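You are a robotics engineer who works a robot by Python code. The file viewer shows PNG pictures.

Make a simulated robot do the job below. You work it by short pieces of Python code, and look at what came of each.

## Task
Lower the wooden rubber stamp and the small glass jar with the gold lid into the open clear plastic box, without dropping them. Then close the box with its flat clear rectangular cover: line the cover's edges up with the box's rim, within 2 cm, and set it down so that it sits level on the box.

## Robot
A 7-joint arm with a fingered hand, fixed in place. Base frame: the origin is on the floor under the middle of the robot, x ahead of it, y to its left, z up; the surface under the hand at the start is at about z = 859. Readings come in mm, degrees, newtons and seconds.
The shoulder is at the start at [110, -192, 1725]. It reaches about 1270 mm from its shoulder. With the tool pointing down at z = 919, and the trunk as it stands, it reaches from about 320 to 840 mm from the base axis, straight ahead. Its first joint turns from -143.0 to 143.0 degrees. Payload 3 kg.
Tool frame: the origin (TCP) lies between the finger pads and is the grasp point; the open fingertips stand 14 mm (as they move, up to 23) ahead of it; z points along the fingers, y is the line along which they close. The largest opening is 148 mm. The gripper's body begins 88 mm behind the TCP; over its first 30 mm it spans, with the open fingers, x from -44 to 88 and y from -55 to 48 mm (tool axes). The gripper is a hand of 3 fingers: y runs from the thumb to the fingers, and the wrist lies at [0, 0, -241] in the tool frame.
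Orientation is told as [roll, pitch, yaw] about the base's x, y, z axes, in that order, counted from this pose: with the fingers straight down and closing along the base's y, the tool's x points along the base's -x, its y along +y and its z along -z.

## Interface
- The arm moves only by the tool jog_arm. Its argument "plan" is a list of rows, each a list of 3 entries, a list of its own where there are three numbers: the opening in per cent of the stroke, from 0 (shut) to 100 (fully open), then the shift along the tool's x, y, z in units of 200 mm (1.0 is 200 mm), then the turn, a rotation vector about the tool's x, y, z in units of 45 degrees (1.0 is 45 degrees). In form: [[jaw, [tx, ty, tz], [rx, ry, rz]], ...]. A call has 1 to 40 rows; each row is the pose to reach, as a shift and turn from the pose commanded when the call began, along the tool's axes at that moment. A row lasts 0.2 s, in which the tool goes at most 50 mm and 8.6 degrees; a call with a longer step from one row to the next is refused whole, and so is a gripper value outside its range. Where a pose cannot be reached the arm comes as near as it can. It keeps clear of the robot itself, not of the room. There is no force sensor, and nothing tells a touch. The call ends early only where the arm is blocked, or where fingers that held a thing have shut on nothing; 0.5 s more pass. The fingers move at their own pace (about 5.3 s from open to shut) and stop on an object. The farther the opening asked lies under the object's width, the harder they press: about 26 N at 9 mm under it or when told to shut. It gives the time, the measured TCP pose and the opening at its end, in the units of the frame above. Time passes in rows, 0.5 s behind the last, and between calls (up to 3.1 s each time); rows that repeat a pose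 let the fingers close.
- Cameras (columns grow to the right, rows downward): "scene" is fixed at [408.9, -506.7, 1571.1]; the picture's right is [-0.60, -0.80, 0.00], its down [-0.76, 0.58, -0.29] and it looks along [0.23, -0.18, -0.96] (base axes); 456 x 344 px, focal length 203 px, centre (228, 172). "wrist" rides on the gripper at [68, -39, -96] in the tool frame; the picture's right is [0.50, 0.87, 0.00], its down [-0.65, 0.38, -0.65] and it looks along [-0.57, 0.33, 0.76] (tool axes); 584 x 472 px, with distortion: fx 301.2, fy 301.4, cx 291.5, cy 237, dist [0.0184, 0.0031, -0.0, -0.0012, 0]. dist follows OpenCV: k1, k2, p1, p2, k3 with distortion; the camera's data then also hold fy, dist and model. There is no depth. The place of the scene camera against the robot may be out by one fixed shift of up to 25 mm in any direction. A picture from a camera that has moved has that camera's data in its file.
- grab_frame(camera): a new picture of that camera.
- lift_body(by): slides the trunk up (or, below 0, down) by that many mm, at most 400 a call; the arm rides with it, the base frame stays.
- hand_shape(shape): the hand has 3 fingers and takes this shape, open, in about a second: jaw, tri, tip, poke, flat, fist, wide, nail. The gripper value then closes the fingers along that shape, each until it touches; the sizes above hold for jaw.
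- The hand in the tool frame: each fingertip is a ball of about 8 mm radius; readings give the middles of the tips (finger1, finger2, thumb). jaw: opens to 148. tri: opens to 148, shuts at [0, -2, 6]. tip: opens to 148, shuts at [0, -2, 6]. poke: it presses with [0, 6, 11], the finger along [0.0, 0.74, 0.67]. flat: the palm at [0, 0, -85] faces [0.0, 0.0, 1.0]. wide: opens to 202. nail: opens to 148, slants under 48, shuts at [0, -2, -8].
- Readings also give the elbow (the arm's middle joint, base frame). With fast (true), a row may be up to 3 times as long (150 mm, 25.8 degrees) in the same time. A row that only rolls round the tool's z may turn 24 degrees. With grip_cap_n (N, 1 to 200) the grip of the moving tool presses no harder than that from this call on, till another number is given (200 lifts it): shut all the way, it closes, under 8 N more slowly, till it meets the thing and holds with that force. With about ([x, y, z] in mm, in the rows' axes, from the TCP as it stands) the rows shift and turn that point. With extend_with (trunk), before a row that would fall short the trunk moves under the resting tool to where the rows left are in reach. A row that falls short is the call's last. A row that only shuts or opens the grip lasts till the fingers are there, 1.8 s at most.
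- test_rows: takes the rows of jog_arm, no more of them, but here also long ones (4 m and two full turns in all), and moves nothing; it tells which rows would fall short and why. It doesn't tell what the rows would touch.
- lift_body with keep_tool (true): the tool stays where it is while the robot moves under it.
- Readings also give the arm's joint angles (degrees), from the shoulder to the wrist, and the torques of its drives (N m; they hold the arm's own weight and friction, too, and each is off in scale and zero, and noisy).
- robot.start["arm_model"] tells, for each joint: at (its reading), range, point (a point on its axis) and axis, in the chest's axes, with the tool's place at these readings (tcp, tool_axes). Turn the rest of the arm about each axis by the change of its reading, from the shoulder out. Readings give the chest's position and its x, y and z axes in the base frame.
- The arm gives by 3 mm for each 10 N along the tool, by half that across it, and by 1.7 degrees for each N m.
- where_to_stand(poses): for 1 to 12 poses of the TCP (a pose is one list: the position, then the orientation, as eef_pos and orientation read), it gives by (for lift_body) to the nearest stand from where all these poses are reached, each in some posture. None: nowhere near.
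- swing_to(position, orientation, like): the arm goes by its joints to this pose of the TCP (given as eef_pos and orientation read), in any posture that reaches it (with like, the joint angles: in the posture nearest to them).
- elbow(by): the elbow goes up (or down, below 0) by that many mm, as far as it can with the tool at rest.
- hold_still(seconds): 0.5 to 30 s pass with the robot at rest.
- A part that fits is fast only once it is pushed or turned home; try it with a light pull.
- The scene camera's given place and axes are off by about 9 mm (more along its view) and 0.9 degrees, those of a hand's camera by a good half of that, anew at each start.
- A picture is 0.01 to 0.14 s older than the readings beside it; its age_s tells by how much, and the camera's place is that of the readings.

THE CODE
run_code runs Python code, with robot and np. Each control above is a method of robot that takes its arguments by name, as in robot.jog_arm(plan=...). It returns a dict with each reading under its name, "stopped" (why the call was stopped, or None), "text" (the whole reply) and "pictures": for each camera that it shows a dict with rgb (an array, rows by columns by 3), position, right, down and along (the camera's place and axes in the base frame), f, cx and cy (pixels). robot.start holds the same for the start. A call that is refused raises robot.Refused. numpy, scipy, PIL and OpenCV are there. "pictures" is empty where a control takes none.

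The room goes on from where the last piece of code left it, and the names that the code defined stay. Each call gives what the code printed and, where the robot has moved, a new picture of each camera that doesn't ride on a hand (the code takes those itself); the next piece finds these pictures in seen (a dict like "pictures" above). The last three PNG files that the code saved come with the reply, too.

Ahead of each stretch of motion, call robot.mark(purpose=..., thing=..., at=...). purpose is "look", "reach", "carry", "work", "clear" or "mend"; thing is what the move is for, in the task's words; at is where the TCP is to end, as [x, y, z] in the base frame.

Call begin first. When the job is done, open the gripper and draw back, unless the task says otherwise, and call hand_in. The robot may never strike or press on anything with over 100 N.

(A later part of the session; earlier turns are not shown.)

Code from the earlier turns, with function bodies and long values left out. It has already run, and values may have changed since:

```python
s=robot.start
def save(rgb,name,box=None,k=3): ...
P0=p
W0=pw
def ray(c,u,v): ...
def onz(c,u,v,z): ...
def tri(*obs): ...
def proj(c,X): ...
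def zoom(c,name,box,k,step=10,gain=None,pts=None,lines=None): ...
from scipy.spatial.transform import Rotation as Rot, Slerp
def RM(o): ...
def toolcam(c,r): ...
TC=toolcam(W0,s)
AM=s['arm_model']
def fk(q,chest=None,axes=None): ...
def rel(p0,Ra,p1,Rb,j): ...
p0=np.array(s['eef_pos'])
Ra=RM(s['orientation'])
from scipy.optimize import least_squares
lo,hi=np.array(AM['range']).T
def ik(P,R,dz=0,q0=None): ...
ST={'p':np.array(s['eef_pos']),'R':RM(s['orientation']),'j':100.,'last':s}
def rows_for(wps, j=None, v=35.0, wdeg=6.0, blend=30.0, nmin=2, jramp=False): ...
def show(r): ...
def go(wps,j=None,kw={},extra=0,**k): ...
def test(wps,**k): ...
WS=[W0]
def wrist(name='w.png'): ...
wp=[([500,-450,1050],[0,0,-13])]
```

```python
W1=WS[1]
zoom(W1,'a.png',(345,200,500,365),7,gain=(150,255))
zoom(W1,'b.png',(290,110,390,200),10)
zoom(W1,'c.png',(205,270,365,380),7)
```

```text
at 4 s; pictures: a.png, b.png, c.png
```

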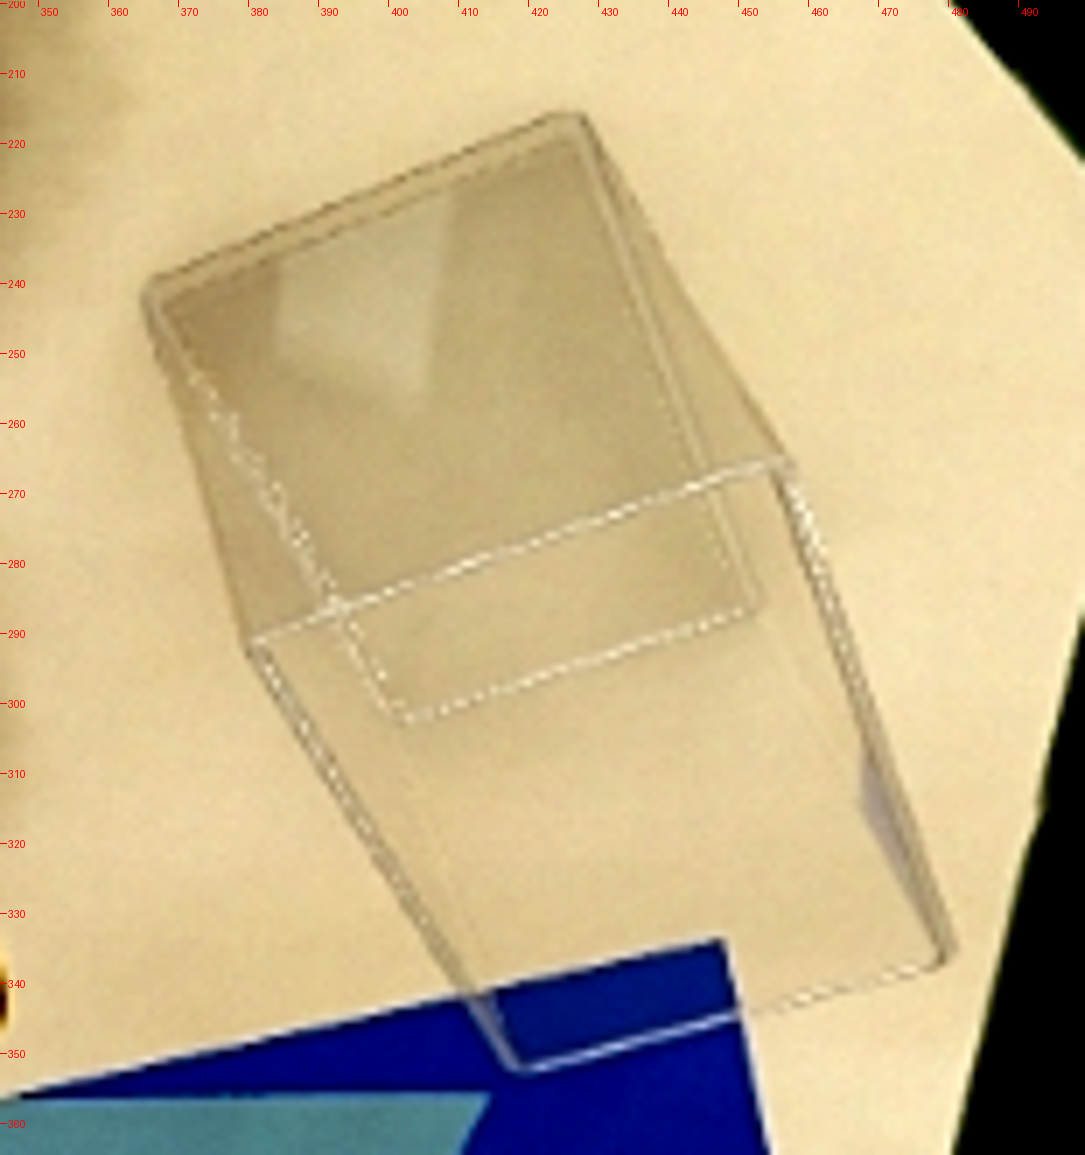

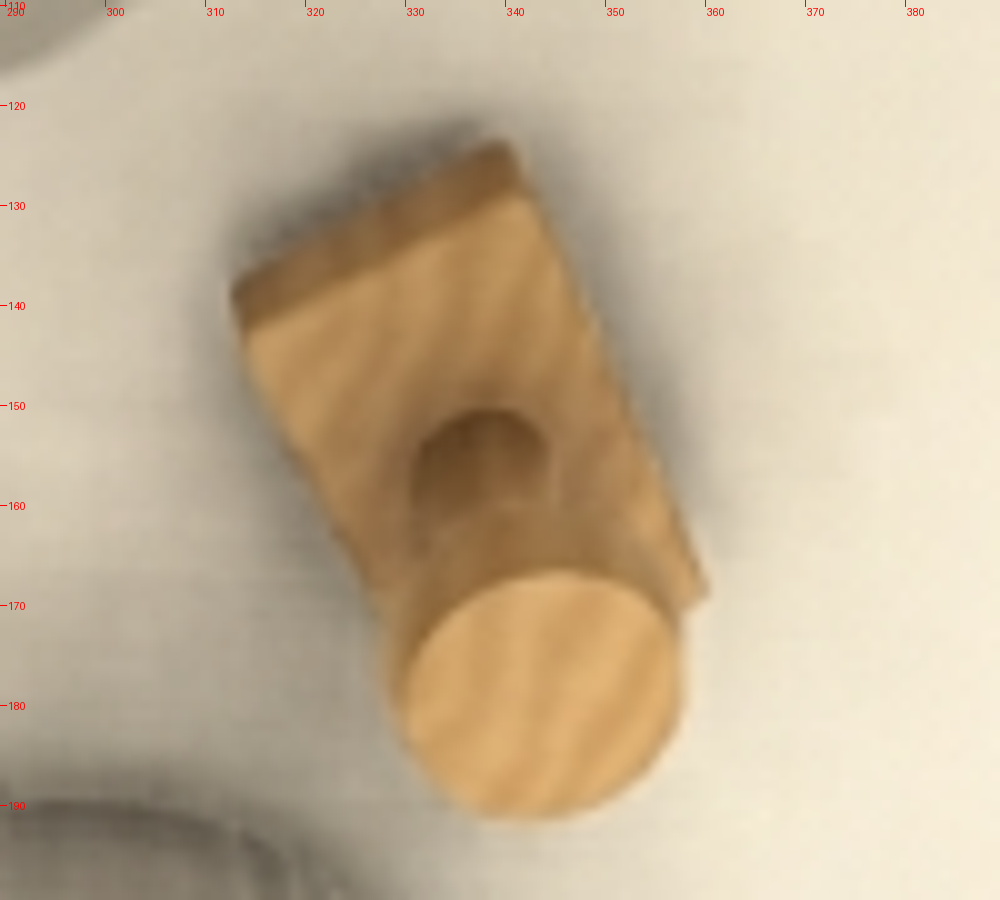

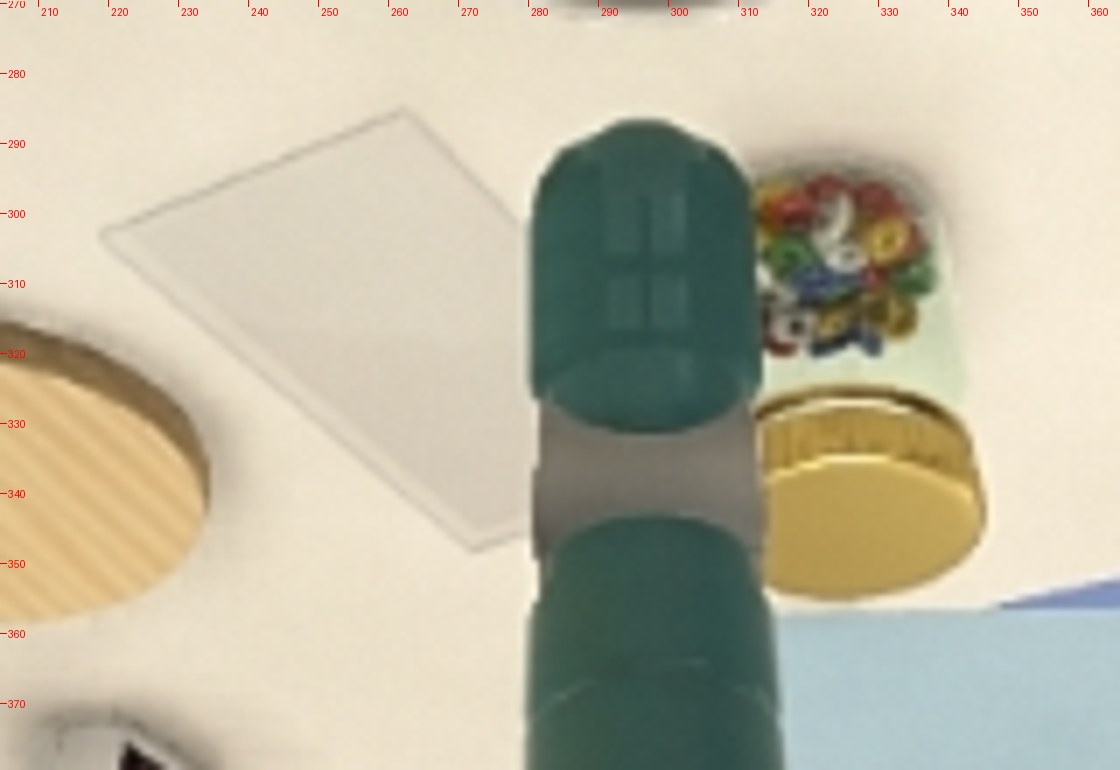

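```python
OBS={ # name: {view:(u,v)}
'jar':{'S':(115.5,183),0:(410,363.5),1:(325,344.8)},
'stamp':{'S':(175,230),0:(478.5,282),1:(344,179)},
'T_ca':{'S':(156.5,156.5),0:(335.7,324.7),1:(218.5,302.5)},
'T_cb':{'S':(151.5,176),0:(372.5,318),1:(262.3,285)},
'cc':{'S':(110,172),0:(380.5,353)},
'cd':{'S':(116.5,152),0:(348.5,358.3),1:(272,348.3)},
'T_teal':{'S':(99.5,155),0:(359,367)},
'T_blue':{'S':(95,144.7),0:(346.5,374)},
'T_blue2':{'S':(58.5,225.5),0:(465.5,362.5),1:(448,333.3)},
'T_teal2':{'S':(53.3,203.3),0:(437.5,374),1:(415,355.6)},
'T_stick1':{'S':(191.7,141.5),0:(286,297.5),1:(121.5,271.5)},
'T_corner':{'S':(185.7,279.2),1:(478.5,13)},
'ram':{'S':(163.3,204.2),0:(427,303),1:(298,241.5)},
'green':{'S':(160.7,206.7),0:(423.5,293.5),1:(308.3,232)},
'b_bot_nr':{'S':(136.5,245),0:(491.5,294.5),1:(427.3,214.3)},
'b_bot_nl':{'S':(142.3,220.5),1:(364,240.3)},
'b_top_nl':{'S':(131.5,219),0:(469,339),1:(379.2,291.3)},
'b_top_nr':{1:(458,264.5)},
'b_top_fl':{'S':(83,213.5),0:(465,375),1:(417.5,353.5)},
'b_top_fr':{'S':(74.5,240.3),1:(481.8,336.5)},
}
def corr(c,x,pn=None):
    d=dict(c)
    if 'dist' in c:
        R=RM(c['read']['orientation']);dt=R@x[:3];dr=R@x[3:6]
        if pn is not None: dt=dt+pn[:3];dr=dr+pn[3:]
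    else: dt=x[:3];dr=x[3:6]
    Q=Rot.from_rotvec(dr,degrees=True).as_matrix()
    d['position']=np.array(c['position'])+dt
    for k in('right','down','along'): d[k]=Q@np.array(c[k])
    return d
def boxpt(B,zt,n):
    cx,cy,a,L,Wd,H=B;u=np.array([np.cos(np.radians(a)),np.sin(np.radians(a))]);v=np.array([-u[1],u[0]])
    xy=np.array([cx,cy])+u*L/2*(1 if n[-2]=='f' else -1)+v*Wd/2*(1 if n[-1]=='r' else -1)
    return np.r_[xy,zt+(H if 'top' in n else 0)]
def BA(verbose=True):
    global XW,XS,ZT,BOX,PT,PN
    names=[n for n in OBS if not n.startswith('b_')];views=sorted({v for o in OBS.values() for v in o if v!='S'})
    x0=np.r_[np.zeros(12),857,655,-220,47,152,78,83,np.zeros(6*len(views)),np.concatenate([tri(*[((P0 if v=='S' else WS[v]),*uv) for v,uv in OBS[n].items()])[0] for n in names])]
    def un(x):
        pn=dict(zip(views,x[19:19+6*len(views)].reshape(-1,6)))
        pts=dict(zip(names,x[19+6*len(views):].reshape(-1,3)))
        for n in OBS:
            if n.startswith('b_'): pts[n]=boxpt(x[13:19],x[12],n)
        cams={v:corr(WS[v],x[:6],pn[v]) for v in views};cams['S']=corr(P0,x[6:12])
        return pn,pts,cams
    def f(x):
        pn,pts,cams=un(x)
        r=[x[:3]/3,x[3:6]/.35,x[6:9]/15,x[9:12]/.6]+[np.r_[q[:3]/.5,q[3:]/.12] for q in pn.values()]
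        for n,o in OBS.items():
            for v,uv in o.items(): r.append((proj(cams[v],pts[n])[0]-uv)/.6)
            if n.startswith('T_'): r.append([(pts[n][2]-x[12])/.7])
        for (v,X,uv) in TIPOBS:
            rd=WS[v]['read'];r.append((proj(corr(WS[v],x[:6]),np.array(rd['eef_pos'])+RM(rd['orientation'])@np.array(X))[0]-uv)/2.)
        return np.concatenate(r)
    res=least_squares(f,x0,loss='soft_l1',f_scale=2);x=res.x
    sd=np.sqrt(np.diag(np.linalg.pinv(res.jac.T@res.jac)))
    XW,XS,ZT,BOX=x[:6],x[6:12],x[12],x[13:19];PN,PT,cams=un(x)
    print('XW',XW,sd[:6],'\nXS',XS,'\nZT',ZT,sd[12],'\nBOX',BOX,sd[13:19])
    if verbose:
        for n,o in OBS.items(): print(n,PT[n].round(1),{v:round(float(np.linalg.norm(proj(cams[v],PT[n])[0]-uv)),1) for v,uv in o.items()})
    return cams
TIPOBS=[]
C=BA()
for nm,(u,v) in dict(j3=(260,309),j2=(52,419)).items():
    o,d=ray(TC,u/2,v/2);print(nm,(o+d*(8-o[0])/d[0]).round(1))
```

```text
XW [ 0.58 -0.47 -0.33 -0.28  0.53  0.22] [2.97 2.88 2.96 0.16 0.23 0.21] 
XS [12.37  3.32 -8.69 -0.7  -0.53  0.32] 
ZT 858.9708154563924 3.932251976371741 
BOX [ 656.14 -225.25   47.39  148.07   79.02   82.61] [3.35 3.79 0.32 1.66 0.75 0.89]
jar [ 769.1 -315.2  930.1] {'S': 0.0, 0: 0.1, 1: 0.1}
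stamp [ 534.5 -387.   915.7] {'S': 0.5, 0: 0.3, 1: 0.2}
T_ca [ 812.3 -464.5  859.4] {'S': 0.8, 0: 0.6, 1: 0.6}
T_cb [ 754.5 -410.   859.4] {'S': 0.2, 0: 0.8, 1: 0.5}
cc [ 857.  -298.   860.7] {'S': 0.2, 0: 0.1}
cd [ 912.1 -354.6  863.7] {'S': 0.3, 0: 0.1, 1: 0.1}
T_teal [ 942.1 -296.9  858.9] {'S': 0.3, 0: 0.2}
T_blue [ 990.3 -301.9  858.9] {'S': 0.2, 0: 0.2}
T_blue2 [788.8 -73.8 858.8] {'S': 0.2, 0: 0.4, 1: 0.4}
T_teal2 [870.2 -88.  859. ] {'S': 0.3, 0: 0.1, 1: 0.1}
T_stick1 [ 783.7 -602.2  858.5] {'S': 0.4, 0: 0.9, 1: 0.7}
T_corner [ 401.1 -325.3  859. ] {'S': 0.7, 1: 0.1}
ram [ 627.2 -398.4  900.3] {'S': 0.3, 0: 0.1, 1: 0.2}
green [ 636.8 -381.4  866.3] {'S': 0.1, 0: 0.4, 1: 0.2}
b_bot_nr [ 576.9 -253.   859. ] {'S': 0.6, 0: 0.5, 1: 0.1}
b_bot_nl [ 635.1 -306.5  859. ] {'S': 0.3, 1: 0.4}
b_top_nl [ 635.1 -306.5  941.6] {'S': 0.4, 0: 0.5, 1: 0.3}
b_top_nr [ 576.9 -253.   941.6] {1: 0.5}
b_top_fl [ 735.3 -197.5  941.6] {'S': 0.3, 0: 0.6, 1: 0.3}
b_top_fr [ 677.2 -144.   941.6] {'S': 0.7, 1: 0.3}
j3 [  8.  -60.1 -12.6]
j2 [  8.  -67.3 -45.4]
at 4 s; pictures: none, as the robot has not moved
```

```python
robot.mark(purpose='reach',thing='wooden rubber stamp',at=[534.5,-387,916])
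go([([534.5,-387,975],[0,0,-12.6]),([534.5,-387,945],None)],j=30,v=14,blend=25);W2=wrist()
c=corr(W2,XW);zoom(c,'a.png',(190,110,400,310),5,pts=proj(c,PT['stamp']))
```

```text
{'stopped': None, 't': 6.8, 'eef_pos': [533.4, -385.1, 946.3], 'orientation': [-0.1, 0.2, -12.7], 'gripper_width': 43.8, 'fingertips': [[25.8, 14.8, 6.4], [-26.4, 14.1, 5.2], [-0.1, -29.4, 6.3]], 'joint angles': [9.4, 1.1, 29.6, 28.3, 62.5, -35.0, -66.1], 'joint torques': [1.24, 10.12, 6.27, 1.61, -0.19, -0.09, -0.02], 'chest position': [1.9, -2.9, 1640.1]}
wrist 2
at 7 s; pictures: scene, w.png, a.png
```

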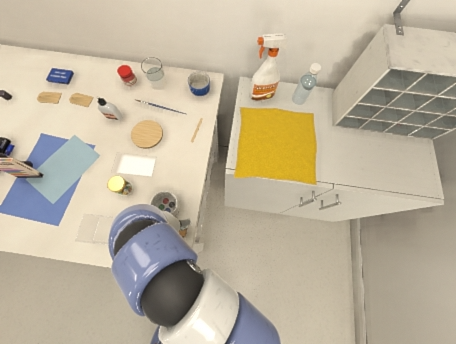

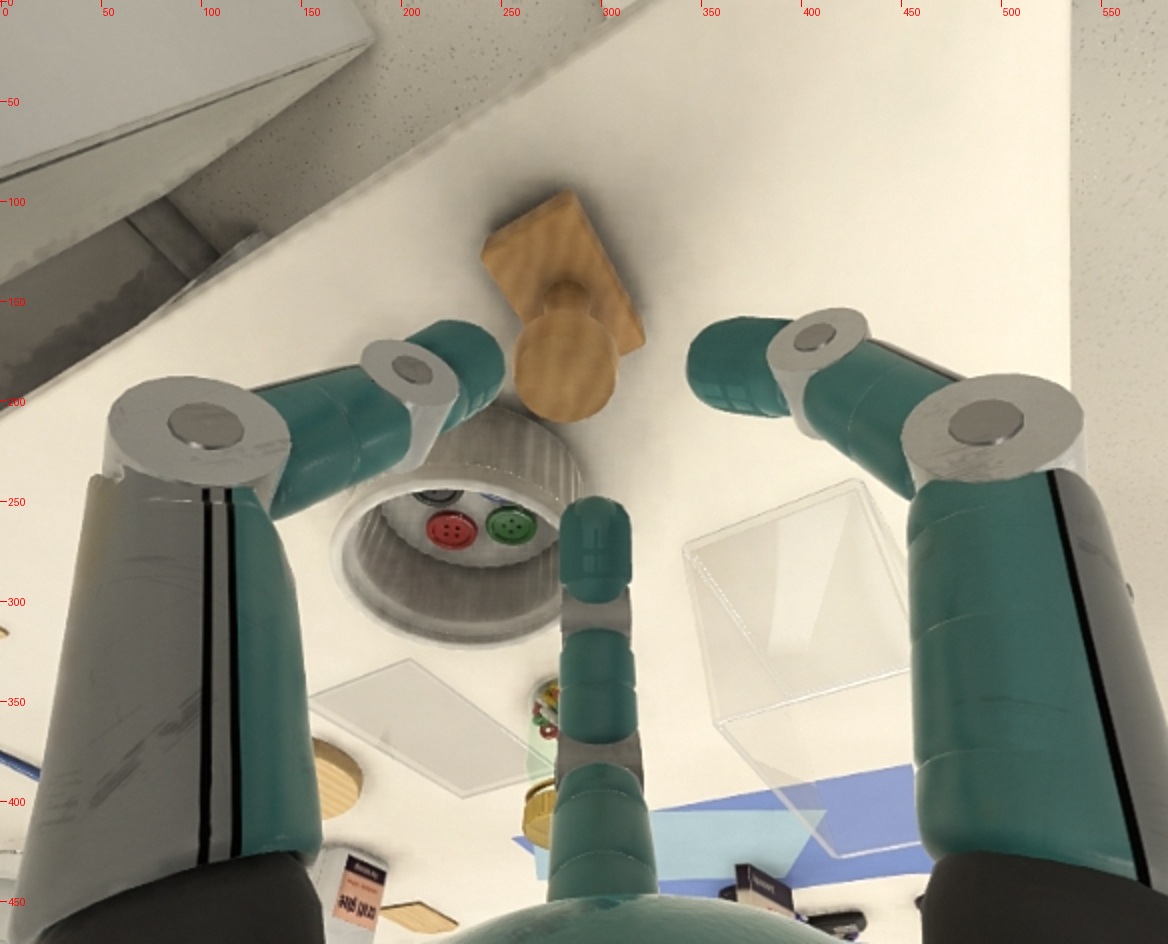

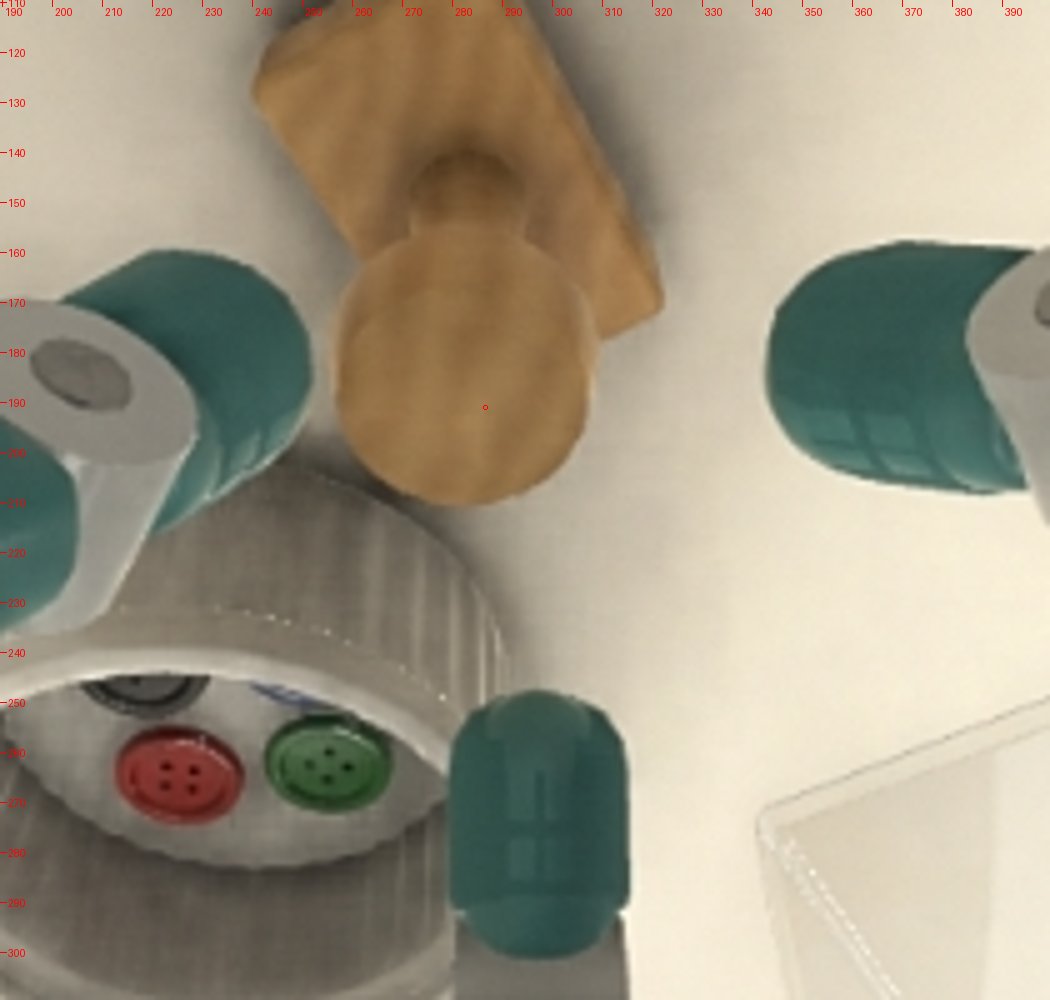

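```python
zoom(W2,'a.png',(330,225,470,440),5,gain=(130,255))
zoom(W2,'b.png',(145,310,295,420),7,gain=(130,255))
zoom(W2,'c.png',(230,85,335,220),8,gain=(40,200))
for nm,(u,v) in dict(j3=(413,369),j2=(206,425),j2o=(108,420),j2i=(290,435)).items():
    o,d=ray(TC,u/2,v/2);print(nm,(o+d*(8-o[0])/d[0]).round(1))
n=np.array([.5,-.866,0]);e=np.array([.866,.5,0])
for nm,(u,v) in dict(j3=(814,337),j2=(986,423),j3_1=(980,277),j2_1=(1143,410),j3_0=(1065,245),j2_0=(1130,410)).items():
    o,d=ray(TC,u/2,v/2);X=o+d*(8-o@n)/(d@n);print(nm,X@e,X[2])
```

```text
j3 [  8.  -37.3 -10.3]
j2 [  8.  -56.  -38.7]
j2o [  8.  -63.7 -43. ]
j2i [  8.  -47.9 -35.1]
j3 46.753030430518805 -8.254016129199357
j2 57.620105624079656 -39.210879882516636
j3_1 69.39536115309824 -11.986518113542019
j2_1 69.24794354044879 -45.05947601931957
j3_0 79.20023549198008 -13.332448969731999
j2_0 68.48015905942646 -44.49854893952828
at 7 s; pictures: a.png, b.png, c.png
```

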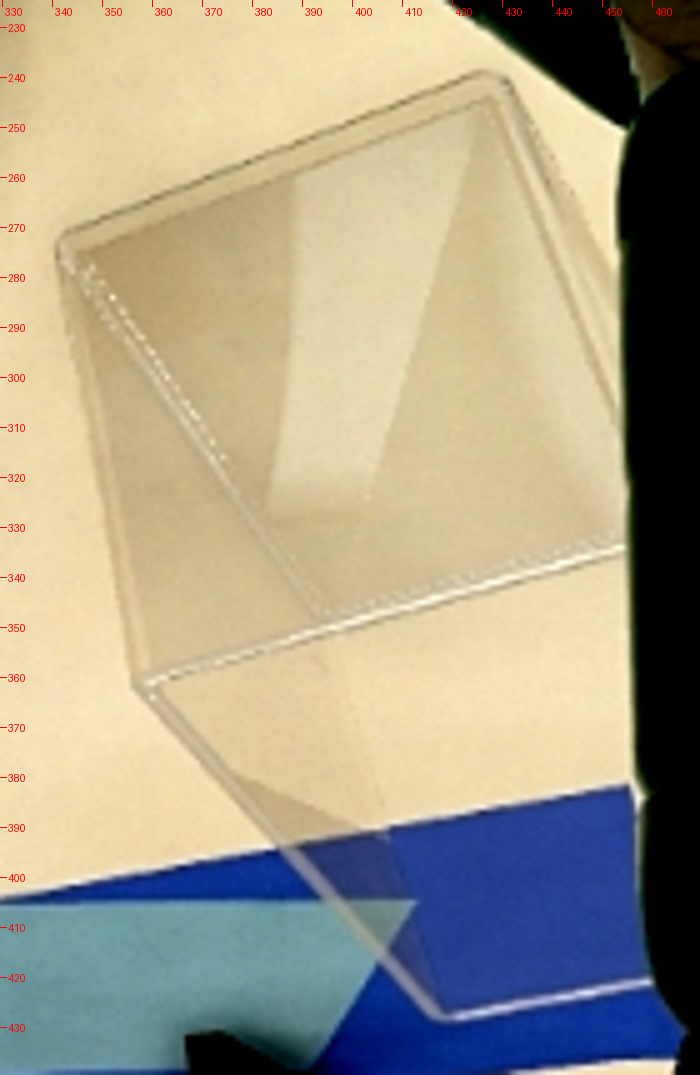

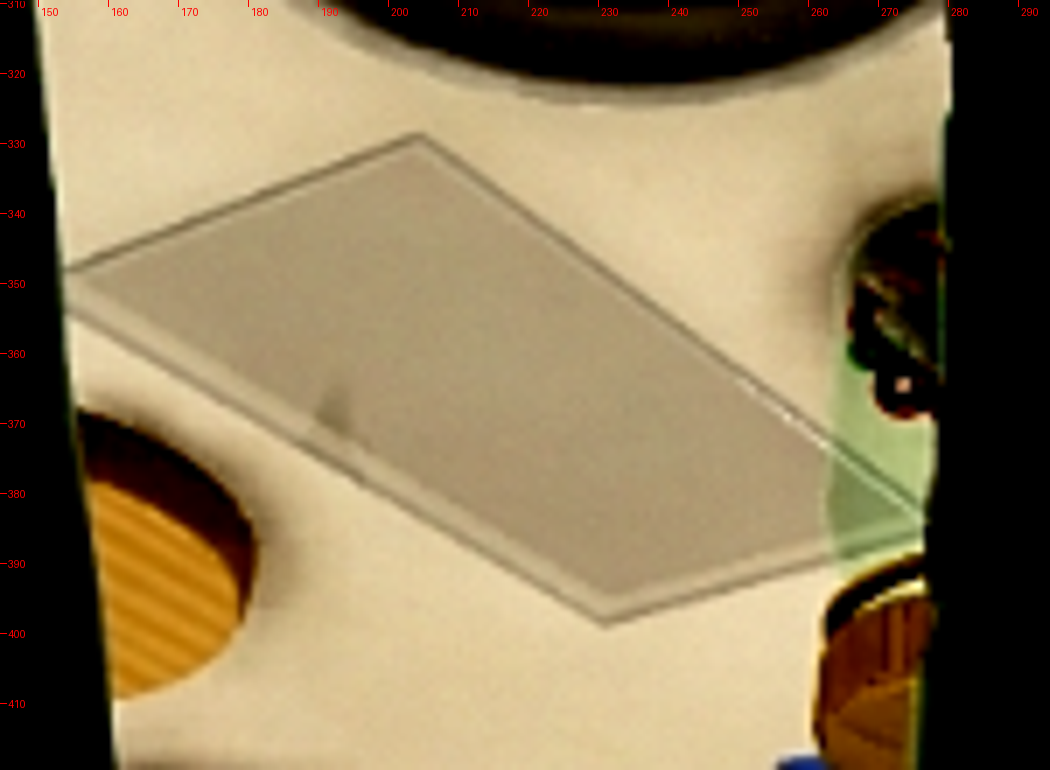

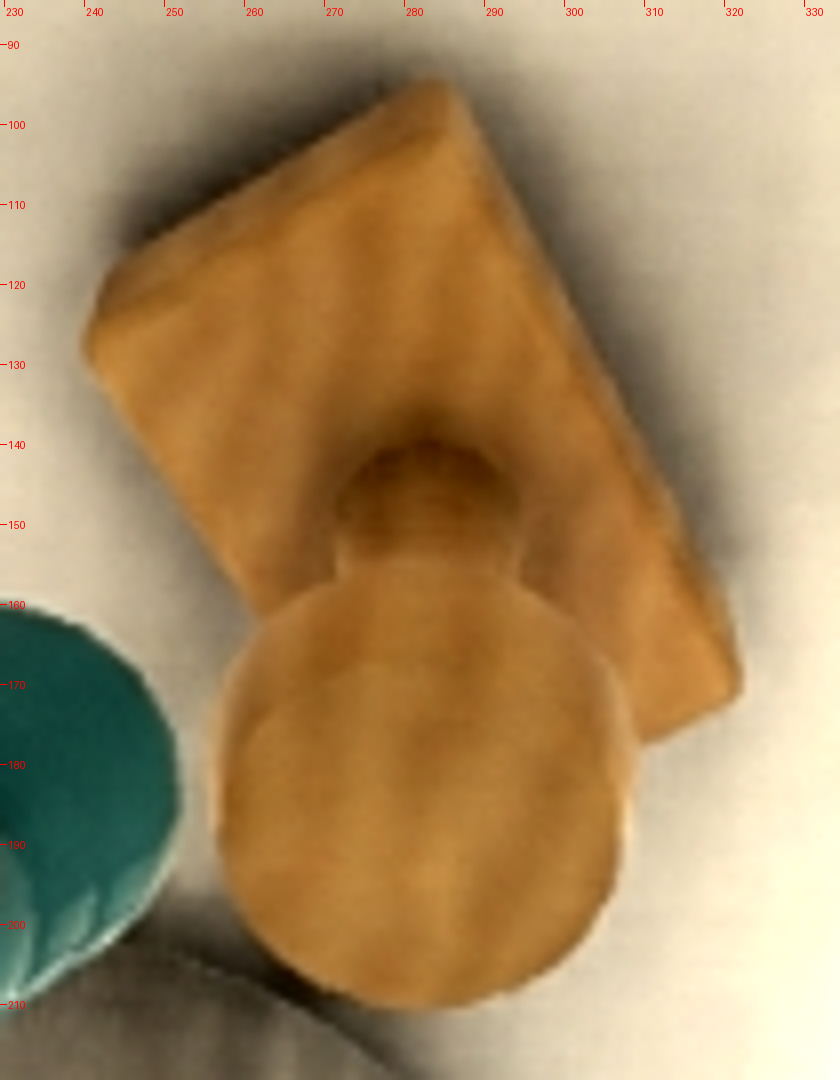

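```python
OBS['stamp'][2]=(282.3,189.7)
OBS['T_cb'][2]=(204.3,328)
OBS['cd'][2]=(231,399.3)
OBS['T_teal2'][2]=(413.2,404.5)
OBS['green'][2]=(255.2,262.6)
OBS['red']={1:(287.5,233.3),2:(225.5,264.8)}
OBS['b_bot_nr'][2]=(429,237)
OBS['b_bot_nl'][2]=(340,271.8)
OBS['b_top_nl'][2]=(355.5,361)
OBS['b_top_fl'][2]=(416.8,429.6)
OBS['s1']={1:(342.5,128.8),2:(288,100),0:(477.3,251.3)}
OBS['s2']={1:(313.5,143.2),2:(239,126.5),0:(458.2,254.8)}
OBS['s3']={1:(360.7,169),2:(323.5,170.7)}
C=BA()
print(np.linalg.norm(PT['s1']-PT['s2']),np.linalg.norm(PT['s1']-PT['s3']),np.degrees(np.arctan2(*(PT['s3']-PT['s1'])[1::-1])),(PT['s2']+PT['s3'])/2)
def circ(c,r,z):
    a=np.linspace(0,2*np.pi,49);return np.stack([c[0]+r*np.cos(a),c[1]+r*np.sin(a),z+0*a],1)
k=PT['stamp']
cs=[circ(k,12.5,k[2]),circ(k,13.3,k[2]-7),circ(k,11,k[2]-15),circ(k,6.5,PT['s1'][2])]
zoom(C[0],'a.png',(445,238,500,295),16,lines=[proj(C[0],x) for x in cs])
zoom(C[2],'b.png',(230,85,335,220),8,gain=(40,200),lines=[proj(C[2],x) for x in cs])
rd=W2['read'];tp=np.array(rd['eef_pos'])+np.array(rd['fingertips'])@RM(rd['orientation']).T
def ball(c,X,r=8):
    d=X-c['position'];d/=np.linalg.norm(d);e1=np.cross(d,[0,0,1.]);e1/=np.linalg.norm(e1);e2=np.cross(d,e1)
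    a=np.linspace(0,2*np.pi,33)[:,None];return proj(c,X+r*(np.cos(a)*e1+np.sin(a)*e2))
c=corr(W2,XW)
zoom(c,'c.png',(190,140,410,310),5,lines=[ball(c,X) for X in tp])
```

```text
XW [-0.3  -0.6  -0.42 -0.18  0.68  0.21] [2.9  2.88 2.96 0.14 0.19 0.19] 
XS [ 13.51   4.3  -11.26  -0.92  -0.42   0.31] 
ZT 859.7096643967374 3.428871535850082 
BOX [ 654.45 -228.69   47.41  147.05   78.2    82.01] [3.03 3.25 0.27 1.33 0.6  0.64]
jar [ 766.9 -317.9  930.2] {'S': 0.0, 0: 0.2, 1: 0.1}
stamp [ 533.9 -389.4  917.1] {'S': 0.5, 0: 0.3, 1: 0.6, 2: 0.3}
T_ca [ 809.7 -466.5  860.1] {'S': 0.8, 0: 0.6, 1: 0.5}
T_cb [ 752.3 -412.7  860.3] {'S': 0.1, 0: 0.9, 1: 0.2, 2: 0.3}
cc [ 853.8 -301.2  861.4] {'S': 0.2, 0: 0.1}
cd [ 908.6 -357.2  864.6] {'S': 0.3, 0: 0.3, 1: 0.3, 2: 0.4}
T_teal [ 938.2 -300.3  859.6] {'S': 0.3, 0: 0.2}
T_blue [ 985.9 -305.3  859.6] {'S': 0.2, 0: 0.3}
T_blue2 [785.5 -79.2 859.5] {'S': 0.2, 0: 0.4, 1: 0.5}
T_teal2 [866.1 -93.2 859.7] {'S': 0.3, 0: 0.0, 1: 0.2, 2: 0.2}
T_stick1 [ 781.7 -603.5  859.2] {'S': 0.4, 0: 0.9, 1: 0.7}
T_corner [ 401.  -327.6  859.7] {'S': 0.8, 1: 0.1}
ram [ 625.9 -400.6  900.9] {'S': 0.3, 0: 0.1, 1: 0.1}
green [ 635.1 -384.1  867.9] {'S': 0.1, 0: 0.6, 1: 0.2, 2: 0.2}
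b_bot_nr [ 575.9 -256.4  859.7] {'S': 0.6, 0: 0.3, 1: 0.1, 2: 0.5}
b_bot_nl [ 633.5 -309.3  859.7] {'S': 0.3, 1: 0.5, 2: 0.4}
b_top_nl [ 633.5 -309.3  941.7] {'S': 0.4, 0: 0.5, 1: 0.3, 2: 0.6}
b_top_nr [ 575.9 -256.4  941.7] {1: 0.8}
b_top_fl [ 733.  -201.   941.7] {'S': 0.2, 0: 0.5, 1: 0.5, 2: 0.3}
b_top_fr [ 675.4 -148.1  941.7] {'S': 0.6, 1: 0.4}
red [ 644.6 -406.9  867.8] {1: 0.2, 2: 0.2}
s1 [ 506.7 -394.9  872.6] {1: 1.1, 2: 0.6, 0: 0.1}
s2 [ 527.3 -416.8  874.1] {1: 0.6, 2: 0.3, 0: 0.3}
s3 [ 539.3 -362.   873.3] {1: 0.0, 2: 0.0}
30.173874165562914 46.2937699740672 45.26648778921013 [ 533.3  -389.4   873.71]
at 7 s; pictures: a.png, b.png, c.png
```

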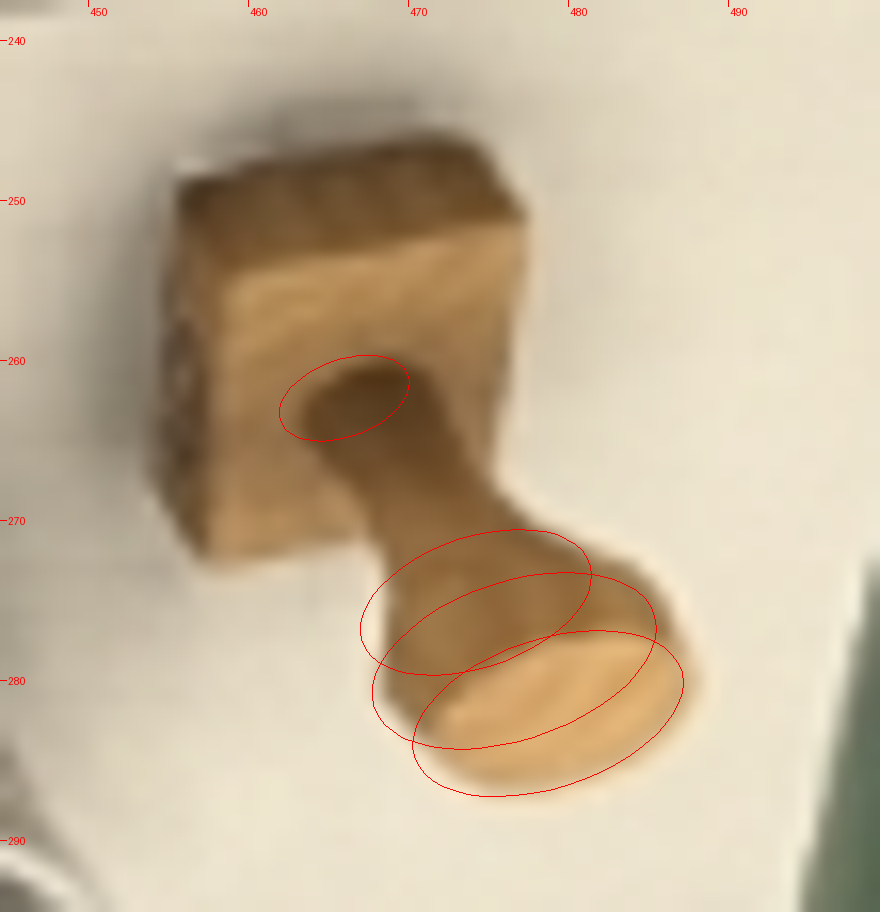

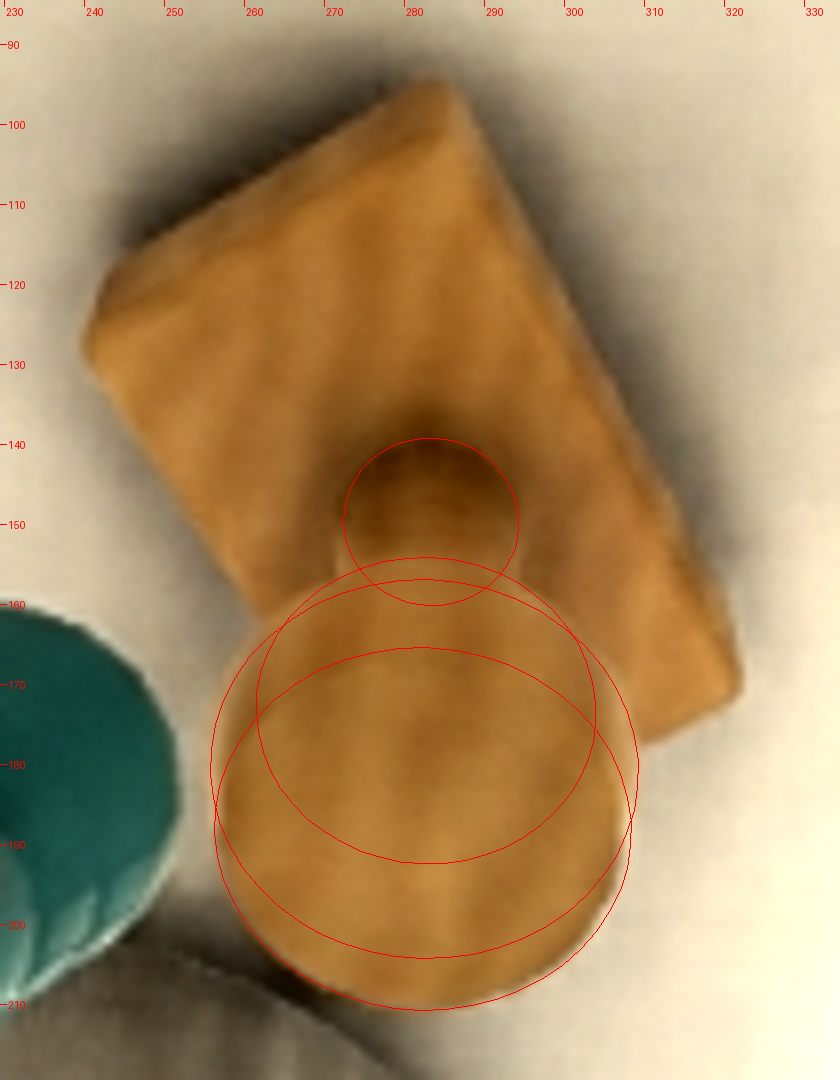

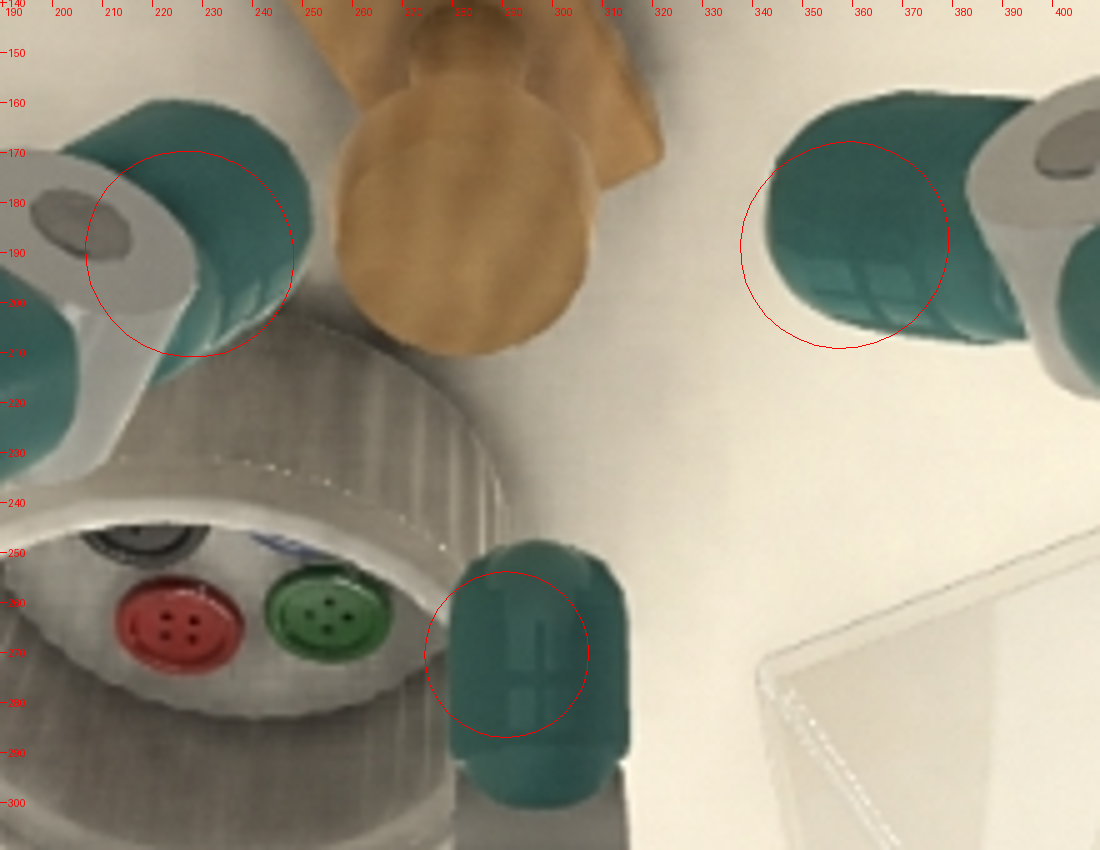

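```python
for c in WS:
    t=toolcam(c,c['read']);print(t['position'],t['along']*100,t['right']*100)
SIL=[(2,2,[(252,183),(247,169),(238,162),(249,195)]),(2,0,[(342.7,184),(347,169),(356,161.5),(348,197)]),(2,1,[(297,247.5),(280,262),(314.5,262),(285,252.5),(310,253)]),
(1,2,[(180.3,150),(174,131),(160,122.5)]),(1,0,[(416.3,149),(423,129),(438,120.5)]),(1,1,[(296.5,286.5),(280.5,302),(312.5,302),(285,292),(308,292)]),
(0,2,[(116,119),(105,97),(85,88)]),(0,0,[(479.3,118),(490,95),(512,85)]),(0,1,[(296.5,311),(282,326),(311.5,326)])]
def silres(x):
    r=[]
    for v,i,L in SIL:
        rd=WS[v]['read'];c=corr(WS[v],x);X=np.array(rd['eef_pos'])+RM(rd['orientation'])@np.array(rd['fingertips'][i])
        for uv in L:
            o,d=ray(c,*uv);r.append(np.linalg.norm(np.cross(X-o,d))-8.4)
    return np.array(r)
rr=least_squares(lambda t:np.r_[silres(np.r_[t,XW[3:]])/.7,t/3],np.zeros(3));print(rr.x,silres(np.r_[rr.x,XW[3:]]))
```

```text
[ 66.3  -39.03 -96.07] [-56.51  32.69  75.75] [50.08 86.56  0.01]
[ 66.48 -37.05 -96.72] [-56.75  32.66  75.58] [49.88 86.66 -0.01]
[ 66.82 -39.03 -95.5 ] [-56.75  32.7   75.58] [49.99 86.6   0.07]
[-3.22 -1.99 -1.49] [-1.48 -0.44  0.49 -1.59  0.26  0.61  0.71 -0.01  0.58 -0.26  0.64  0.14  0.77  0.54  0.18 -0.55 -0.46 -1.19 -1.51 -1.13  0.06  0.93 -1.11 -0.35
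 -0.26  0.16 -0.04  0.72  0.75 -0.06  0.98  0.17  0.74]
at 7 s; pictures: none, as the robot has not moved
```

```python
def BA(verbose=True):
    global XW,XS,ZT,BOX,PT,PN
    names=[n for n in OBS if not n.startswith('b_')];views=sorted({v for o in OBS.values() for v in o if v!='S'})
    x0=np.r_[np.zeros(12),857,655,-220,47,152,78,83,np.zeros(6*len(views)),np.concatenate([tri(*[((P0 if v=='S' else WS[v]),*uv) for v,uv in OBS[n].items()])[0] for n in names])]
    def un(x):
        pn=dict(zip(views,x[19:19+6*len(views)].reshape(-1,6)))
        pts=dict(zip(names,x[19+6*len(views):].reshape(-1,3)))
        for n in OBS:
            if n.startswith('b_'): pts[n]=boxpt(x[13:19],x[12],n)
        cams={v:corr(WS[v],x[:6],pn[v]) for v in views};cams['S']=corr(P0,x[6:12])
        return pn,pts,cams
    def f(x):
        pn,pts,cams=un(x)
        r=[x[:3]/3,x[3:6]/.35,x[6:9]/15,x[9:12]/.6,silres(x[:6])/1.2]+[np.r_[q[:3]/.6,q[3:]/.1] for q in pn.values()]
        for n,o in OBS.items():
            for v,uv in o.items(): r.append((proj(cams[v],pts[n])[0]-uv)/.6)
            if n.startswith('T_'): r.append([(pts[n][2]-x[12])/.7])
        return np.concatenate(r)
    res=least_squares(f,x0,loss='soft_l1',f_scale=2);x=res.x
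    sd=np.sqrt(np.diag(np.linalg.pinv(res.jac.T@res.jac)))
    XW,XS,ZT,BOX=x[:6],x[6:12],x[12],x[13:19];PN,PT,cams=un(x)
    print('XW',XW,sd[:6],'\nXS',XS,'\nZT',ZT,sd[12],'\nBOX',BOX,sd[13:19])
    if verbose:
        for n,o in OBS.items(): print(n,PT[n].round(1),{v:round(float(np.linalg.norm(proj(cams[v],PT[n])[0]-uv)),1) for v,uv in o.items()})
    return cams
C=BA()
k=PT['jar']
cs=[circ(k,26.5,k[2]),circ(k,27,k[2]-13),circ(k,26,ZT+3)]
zoom(C[0],'a.png',(380,315,435,378),14,lines=[proj(C[0],x) for x in cs])
zoom(C[1],'b.png',(295,285,355,362),12,lines=[proj(C[1],x) for x in cs])
```

```text
XW [-3.16 -1.96 -1.5  -0.18  0.67  0.23] [0.65 0.55 0.88 0.13 0.18 0.15] 
XS [ 15.98   2.3  -10.49  -0.9   -0.43   0.3 ] 
ZT 861.0762680964559 1.7129941487548999 
BOX [ 657.01 -230.8    47.39  147.04   78.14   81.92] [1.47 1.51 0.24 1.3  0.58 0.63]
jar [ 769.3 -320.1  931.6] {'S': 0.0, 0: 0.1, 1: 0.1}
stamp [ 536.5 -391.3  918.3] {'S': 0.5, 0: 0.2, 1: 0.6, 2: 0.3}
T_ca [ 812.1 -468.5  861.5] {'S': 0.8, 0: 0.6, 1: 0.5}
T_cb [ 754.7 -414.7  861.7] {'S': 0.1, 0: 0.9, 1: 0.2, 2: 0.3}
cc [ 856.2 -303.3  862.7] {'S': 0.2, 0: 0.1}
cd [ 910.8 -359.3  866.1] {'S': 0.3, 0: 0.3, 1: 0.3, 2: 0.4}
T_teal [ 940.5 -302.4  861. ] {'S': 0.3, 0: 0.2}
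T_blue [ 988.2 -307.4  861. ] {'S': 0.2, 0: 0.3}
T_blue2 [788.  -81.4 860.9] {'S': 0.2, 0: 0.4, 1: 0.5}
T_teal2 [868.6 -95.4 861.1] {'S': 0.3, 0: 0.1, 1: 0.1, 2: 0.1}
T_stick1 [ 783.9 -605.4  860.6] {'S': 0.4, 0: 0.8, 1: 0.7}
T_corner [ 403.7 -329.6  861.1] {'S': 0.8, 1: 0.1}
ram [ 628.4 -402.6  902.3] {'S': 0.3, 0: 0.1, 1: 0.2}
green [ 637.6 -386.1  869.2] {'S': 0.1, 0: 0.6, 1: 0.1, 2: 0.2}
b_bot_nr [ 578.5 -258.5  861.1] {'S': 0.6, 0: 0.3, 1: 0.1, 2: 0.5}
b_bot_nl [ 636.  -311.4  861.1] {'S': 0.3, 1: 0.5, 2: 0.4}
b_top_nl [ 636.  -311.4  943. ] {'S': 0.4, 0: 0.5, 1: 0.3, 2: 0.7}
b_top_nr [ 578.5 -258.5  943. ] {1: 0.9}
b_top_fl [ 735.5 -203.1  943. ] {'S': 0.2, 0: 0.5, 1: 0.5, 2: 0.2}
b_top_fr [ 678.  -150.2  943. ] {'S': 0.6, 1: 0.4}
red [ 647.1 -408.9  869.1] {1: 0.3, 2: 0.2}
s1 [ 509.3 -396.8  873.9] {1: 1.1, 2: 0.6, 0: 0.2}
s2 [ 529.9 -418.8  875.4] {1: 0.6, 2: 0.2, 0: 0.2}
s3 [ 541.9 -363.9  874.5] {1: 0.1, 2: 0.0}
at 7 s; pictures: a.png, b.png
```

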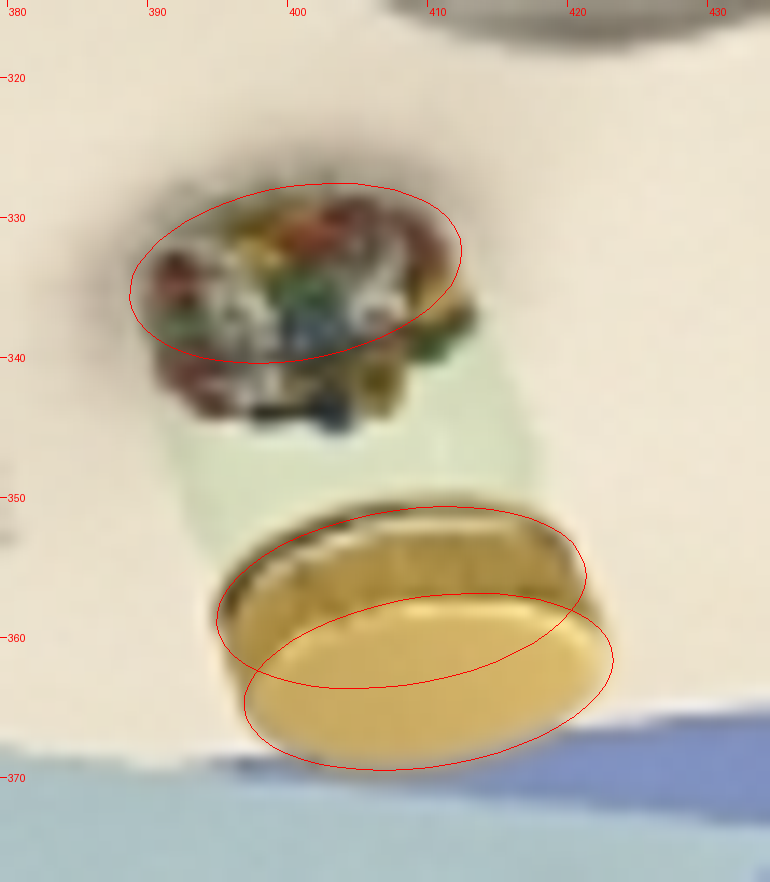

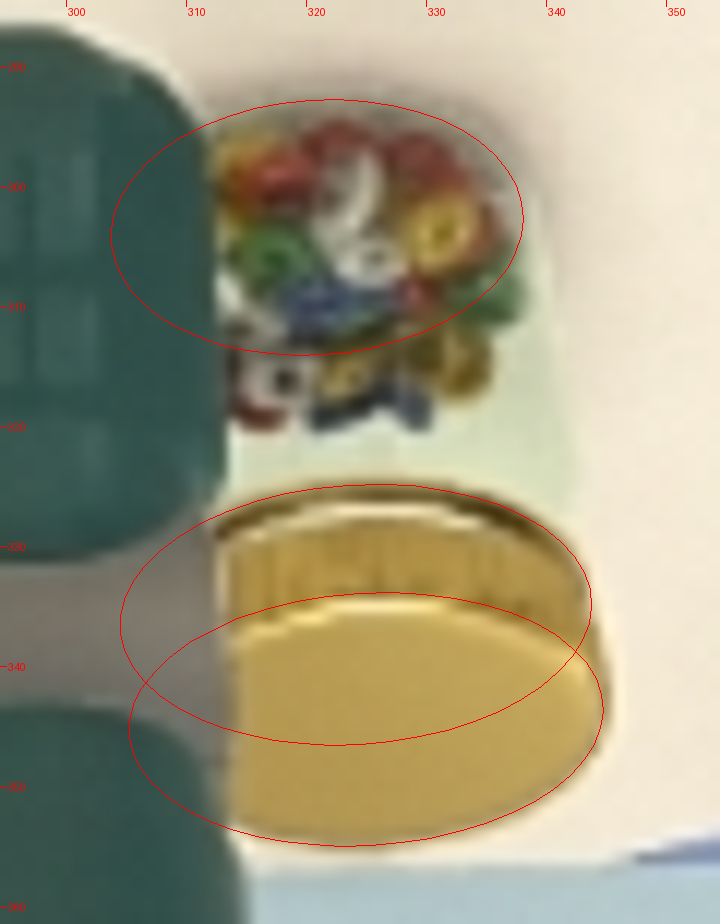

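```python
ST['p']=ST['p']+[-1.5,1.3,0.4]
def hv(a): return np.array([np.cos(np.radians(a)),np.sin(np.radians(a)),0])
def Rpinch(head,tilt): # pinch line (thumb->finger2) along heading, fingers leaning forward by tilt
    return Rot.from_rotvec(-hv(head+90)*tilt,degrees=True).as_matrix()@RM([0,0,head-60])
def mid(r): return np.array([-.433*r,-.25*r,6])
def bx(u,v,z): return np.r_[BOX[:2],0]+u*hv(BOX[2])+v*hv(BOX[2]+90)+[0,0,z]
def tobox(X): 
    X=np.atleast_2d(X)-np.r_[BOX[:2],0];return np.stack([X@hv(BOX[2]),X@hv(BOX[2]+90),X[:,2]],1)
K=np.array([536.3,-391.3,918.3])
Rg=Rpinch(44.5,30);print(Rg[:,2])
Pg=K+2.3*hv(44.5)+[0,0,-12.7]-Rg@mid(25.2);print(Pg)
Rb=Rpinch(BOX[2],30)
Pb=bx(32+2.3,17.5,918.3+2.5-12.7)-Rb@mid(25.2);print(Pb)
p0,Ra=ST['p'],ST['R']
Rj=Rpinch(BOX[2]+25,0)
seq=[(Pg-28*Rg[:,2],Rg),(Pg,Rg),(Pg+[0,0,105],Rg),(Pb+[0,0,105],Rb),(Pb,Rb),(Pb+[0,0,80],Rb),([755,-305,990],Rj),([755,-305,932],Rj),([755,-305,1030],Rj),(bx(-30,22,1030),Rj),(bx(-30,22,935),Rj)]
print(robot.test_rows(plan=[rel(p0,Ra,P,R,30) for P,R in seq])['text'])
for P,R in seq: print(ik(np.array(P),R,0,ST['last']['joint angles']))
```

```text
[ 0.36  0.35 -0.87]
[ 526.97 -382.8   910.8 ]
[ 656.04 -187.39  913.3 ]
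every row is in reach
fingertips at the last pose, as now bent (base frame): [[592.0, -229.0, 929.0], [643.0, -218.0, 929.0], [627.0, -267.0, 929.0]]
(array([ 25.27,   1.13,  25.31,  29.28,  76.9 , -29.61, -74.08]), np.float64(0.002881231122227199))
(array([ 22.02,   0.6 ,  24.47,  28.27,  73.92, -28.68, -76.01]), np.float64(0.0023954946124650337))
(array([ 27.71,   3.8 ,  27.14,  32.04,  85.  , -31.82, -60.99]), np.float64(0.004602571246869688))
(array([ -3.74,   4.49,  26.17,  31.33,  70.97, -30.9 , -39.17]), np.float64(0.004361195656088054))
(array([ -8.44,   1.81,  22.83,  27.55,  60.69, -27.19, -52.61]), np.float64(0.0021754472041304903))
(array([ -4.82,   3.68,  25.5 ,  30.61,  68.15, -30.09, -42.08]), np.float64(0.0038441904661922384))
(array([-21.88,  10.12,  27.01,  17.23,  46.84, -35.61, -98.18]), np.float64(0.0049493772702514155))
(array([   4.75,   18.66,    0.89,    4.5 ,    1.03,  -24.66, -108.88]), np.float64(0.0018386441947273605))
(array([-20.4 ,  10.41,  28.24,  19.06,  50.76, -37.68, -94.42]), np.float64(0.005397870927208572))
(array([-15.07,   6.01,  32.8 ,  29.24,  76.38, -39.  , -59.69]), np.float64(0.007375837193198977))
(array([-19.03,   3.16,  29.24,  27.03,  62.44, -36.16, -67.12]), np.float64(0.0046306407541742995))
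at 7 s; pictures: scene
```

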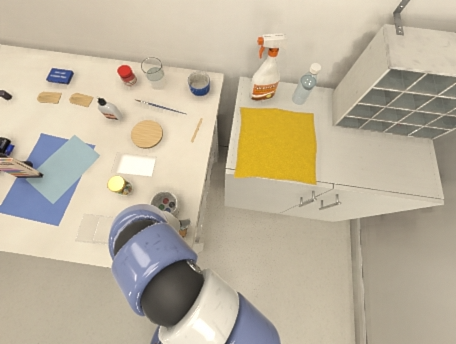

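```python
robot.mark(purpose='reach',thing='wooden rubber stamp',at=Pg.round(1).tolist())
go([(Pg-26*Rg[:,2],Rg),(Pg,Rg)],j=34,v=9,wdeg=5,blend=8);W3=wrist()
def tipsW(rd): return np.array(rd['eef_pos'])+np.array(rd['fingertips'])@RM(rd['orientation']).T
c=corr(W3,XW);tp=tipsW(W3['read']);print(tp,(tp[1]+tp[2])/2)
cs=[circ(K,12.2,K[2]),circ(K,13.3,K[2]-7),circ(K,6.5,874.5)]
zoom(c,'a.png',(190,120,410,320),5,lines=[ball(c,X) for X in tp]+[proj(c,x) for x in cs])
```

```text
{'stopped': None, 't': 9.3, 'eef_pos': [526.4, -382.4, 910.2], 'orientation': [26.3, -14.4, -18.8], 'gripper_width': 50.2, 'fingertips': [[28.9, 16.9, 6.5], [-28.9, 17.3, 6.3], [0.1, -32.4, 5.9]], 'joint angles': [23.9, -1.2, 26.3, 25.9, 77.9, -26.2, -89.2], 'joint torques': [1.39, 8.36, 5.75, 2.3, 0.73, 0.24, -0.02], 'chest position': [1.4, -3.0, 1639.6]}
wrist 3
[[ 505.32 -356.18  904.62]
 [ 558.32 -373.93  919.34]
 [ 522.41 -408.97  891.15]] [ 540.37 -391.45  905.24]
at 9 s; pictures: scene, w.png, a.png
```

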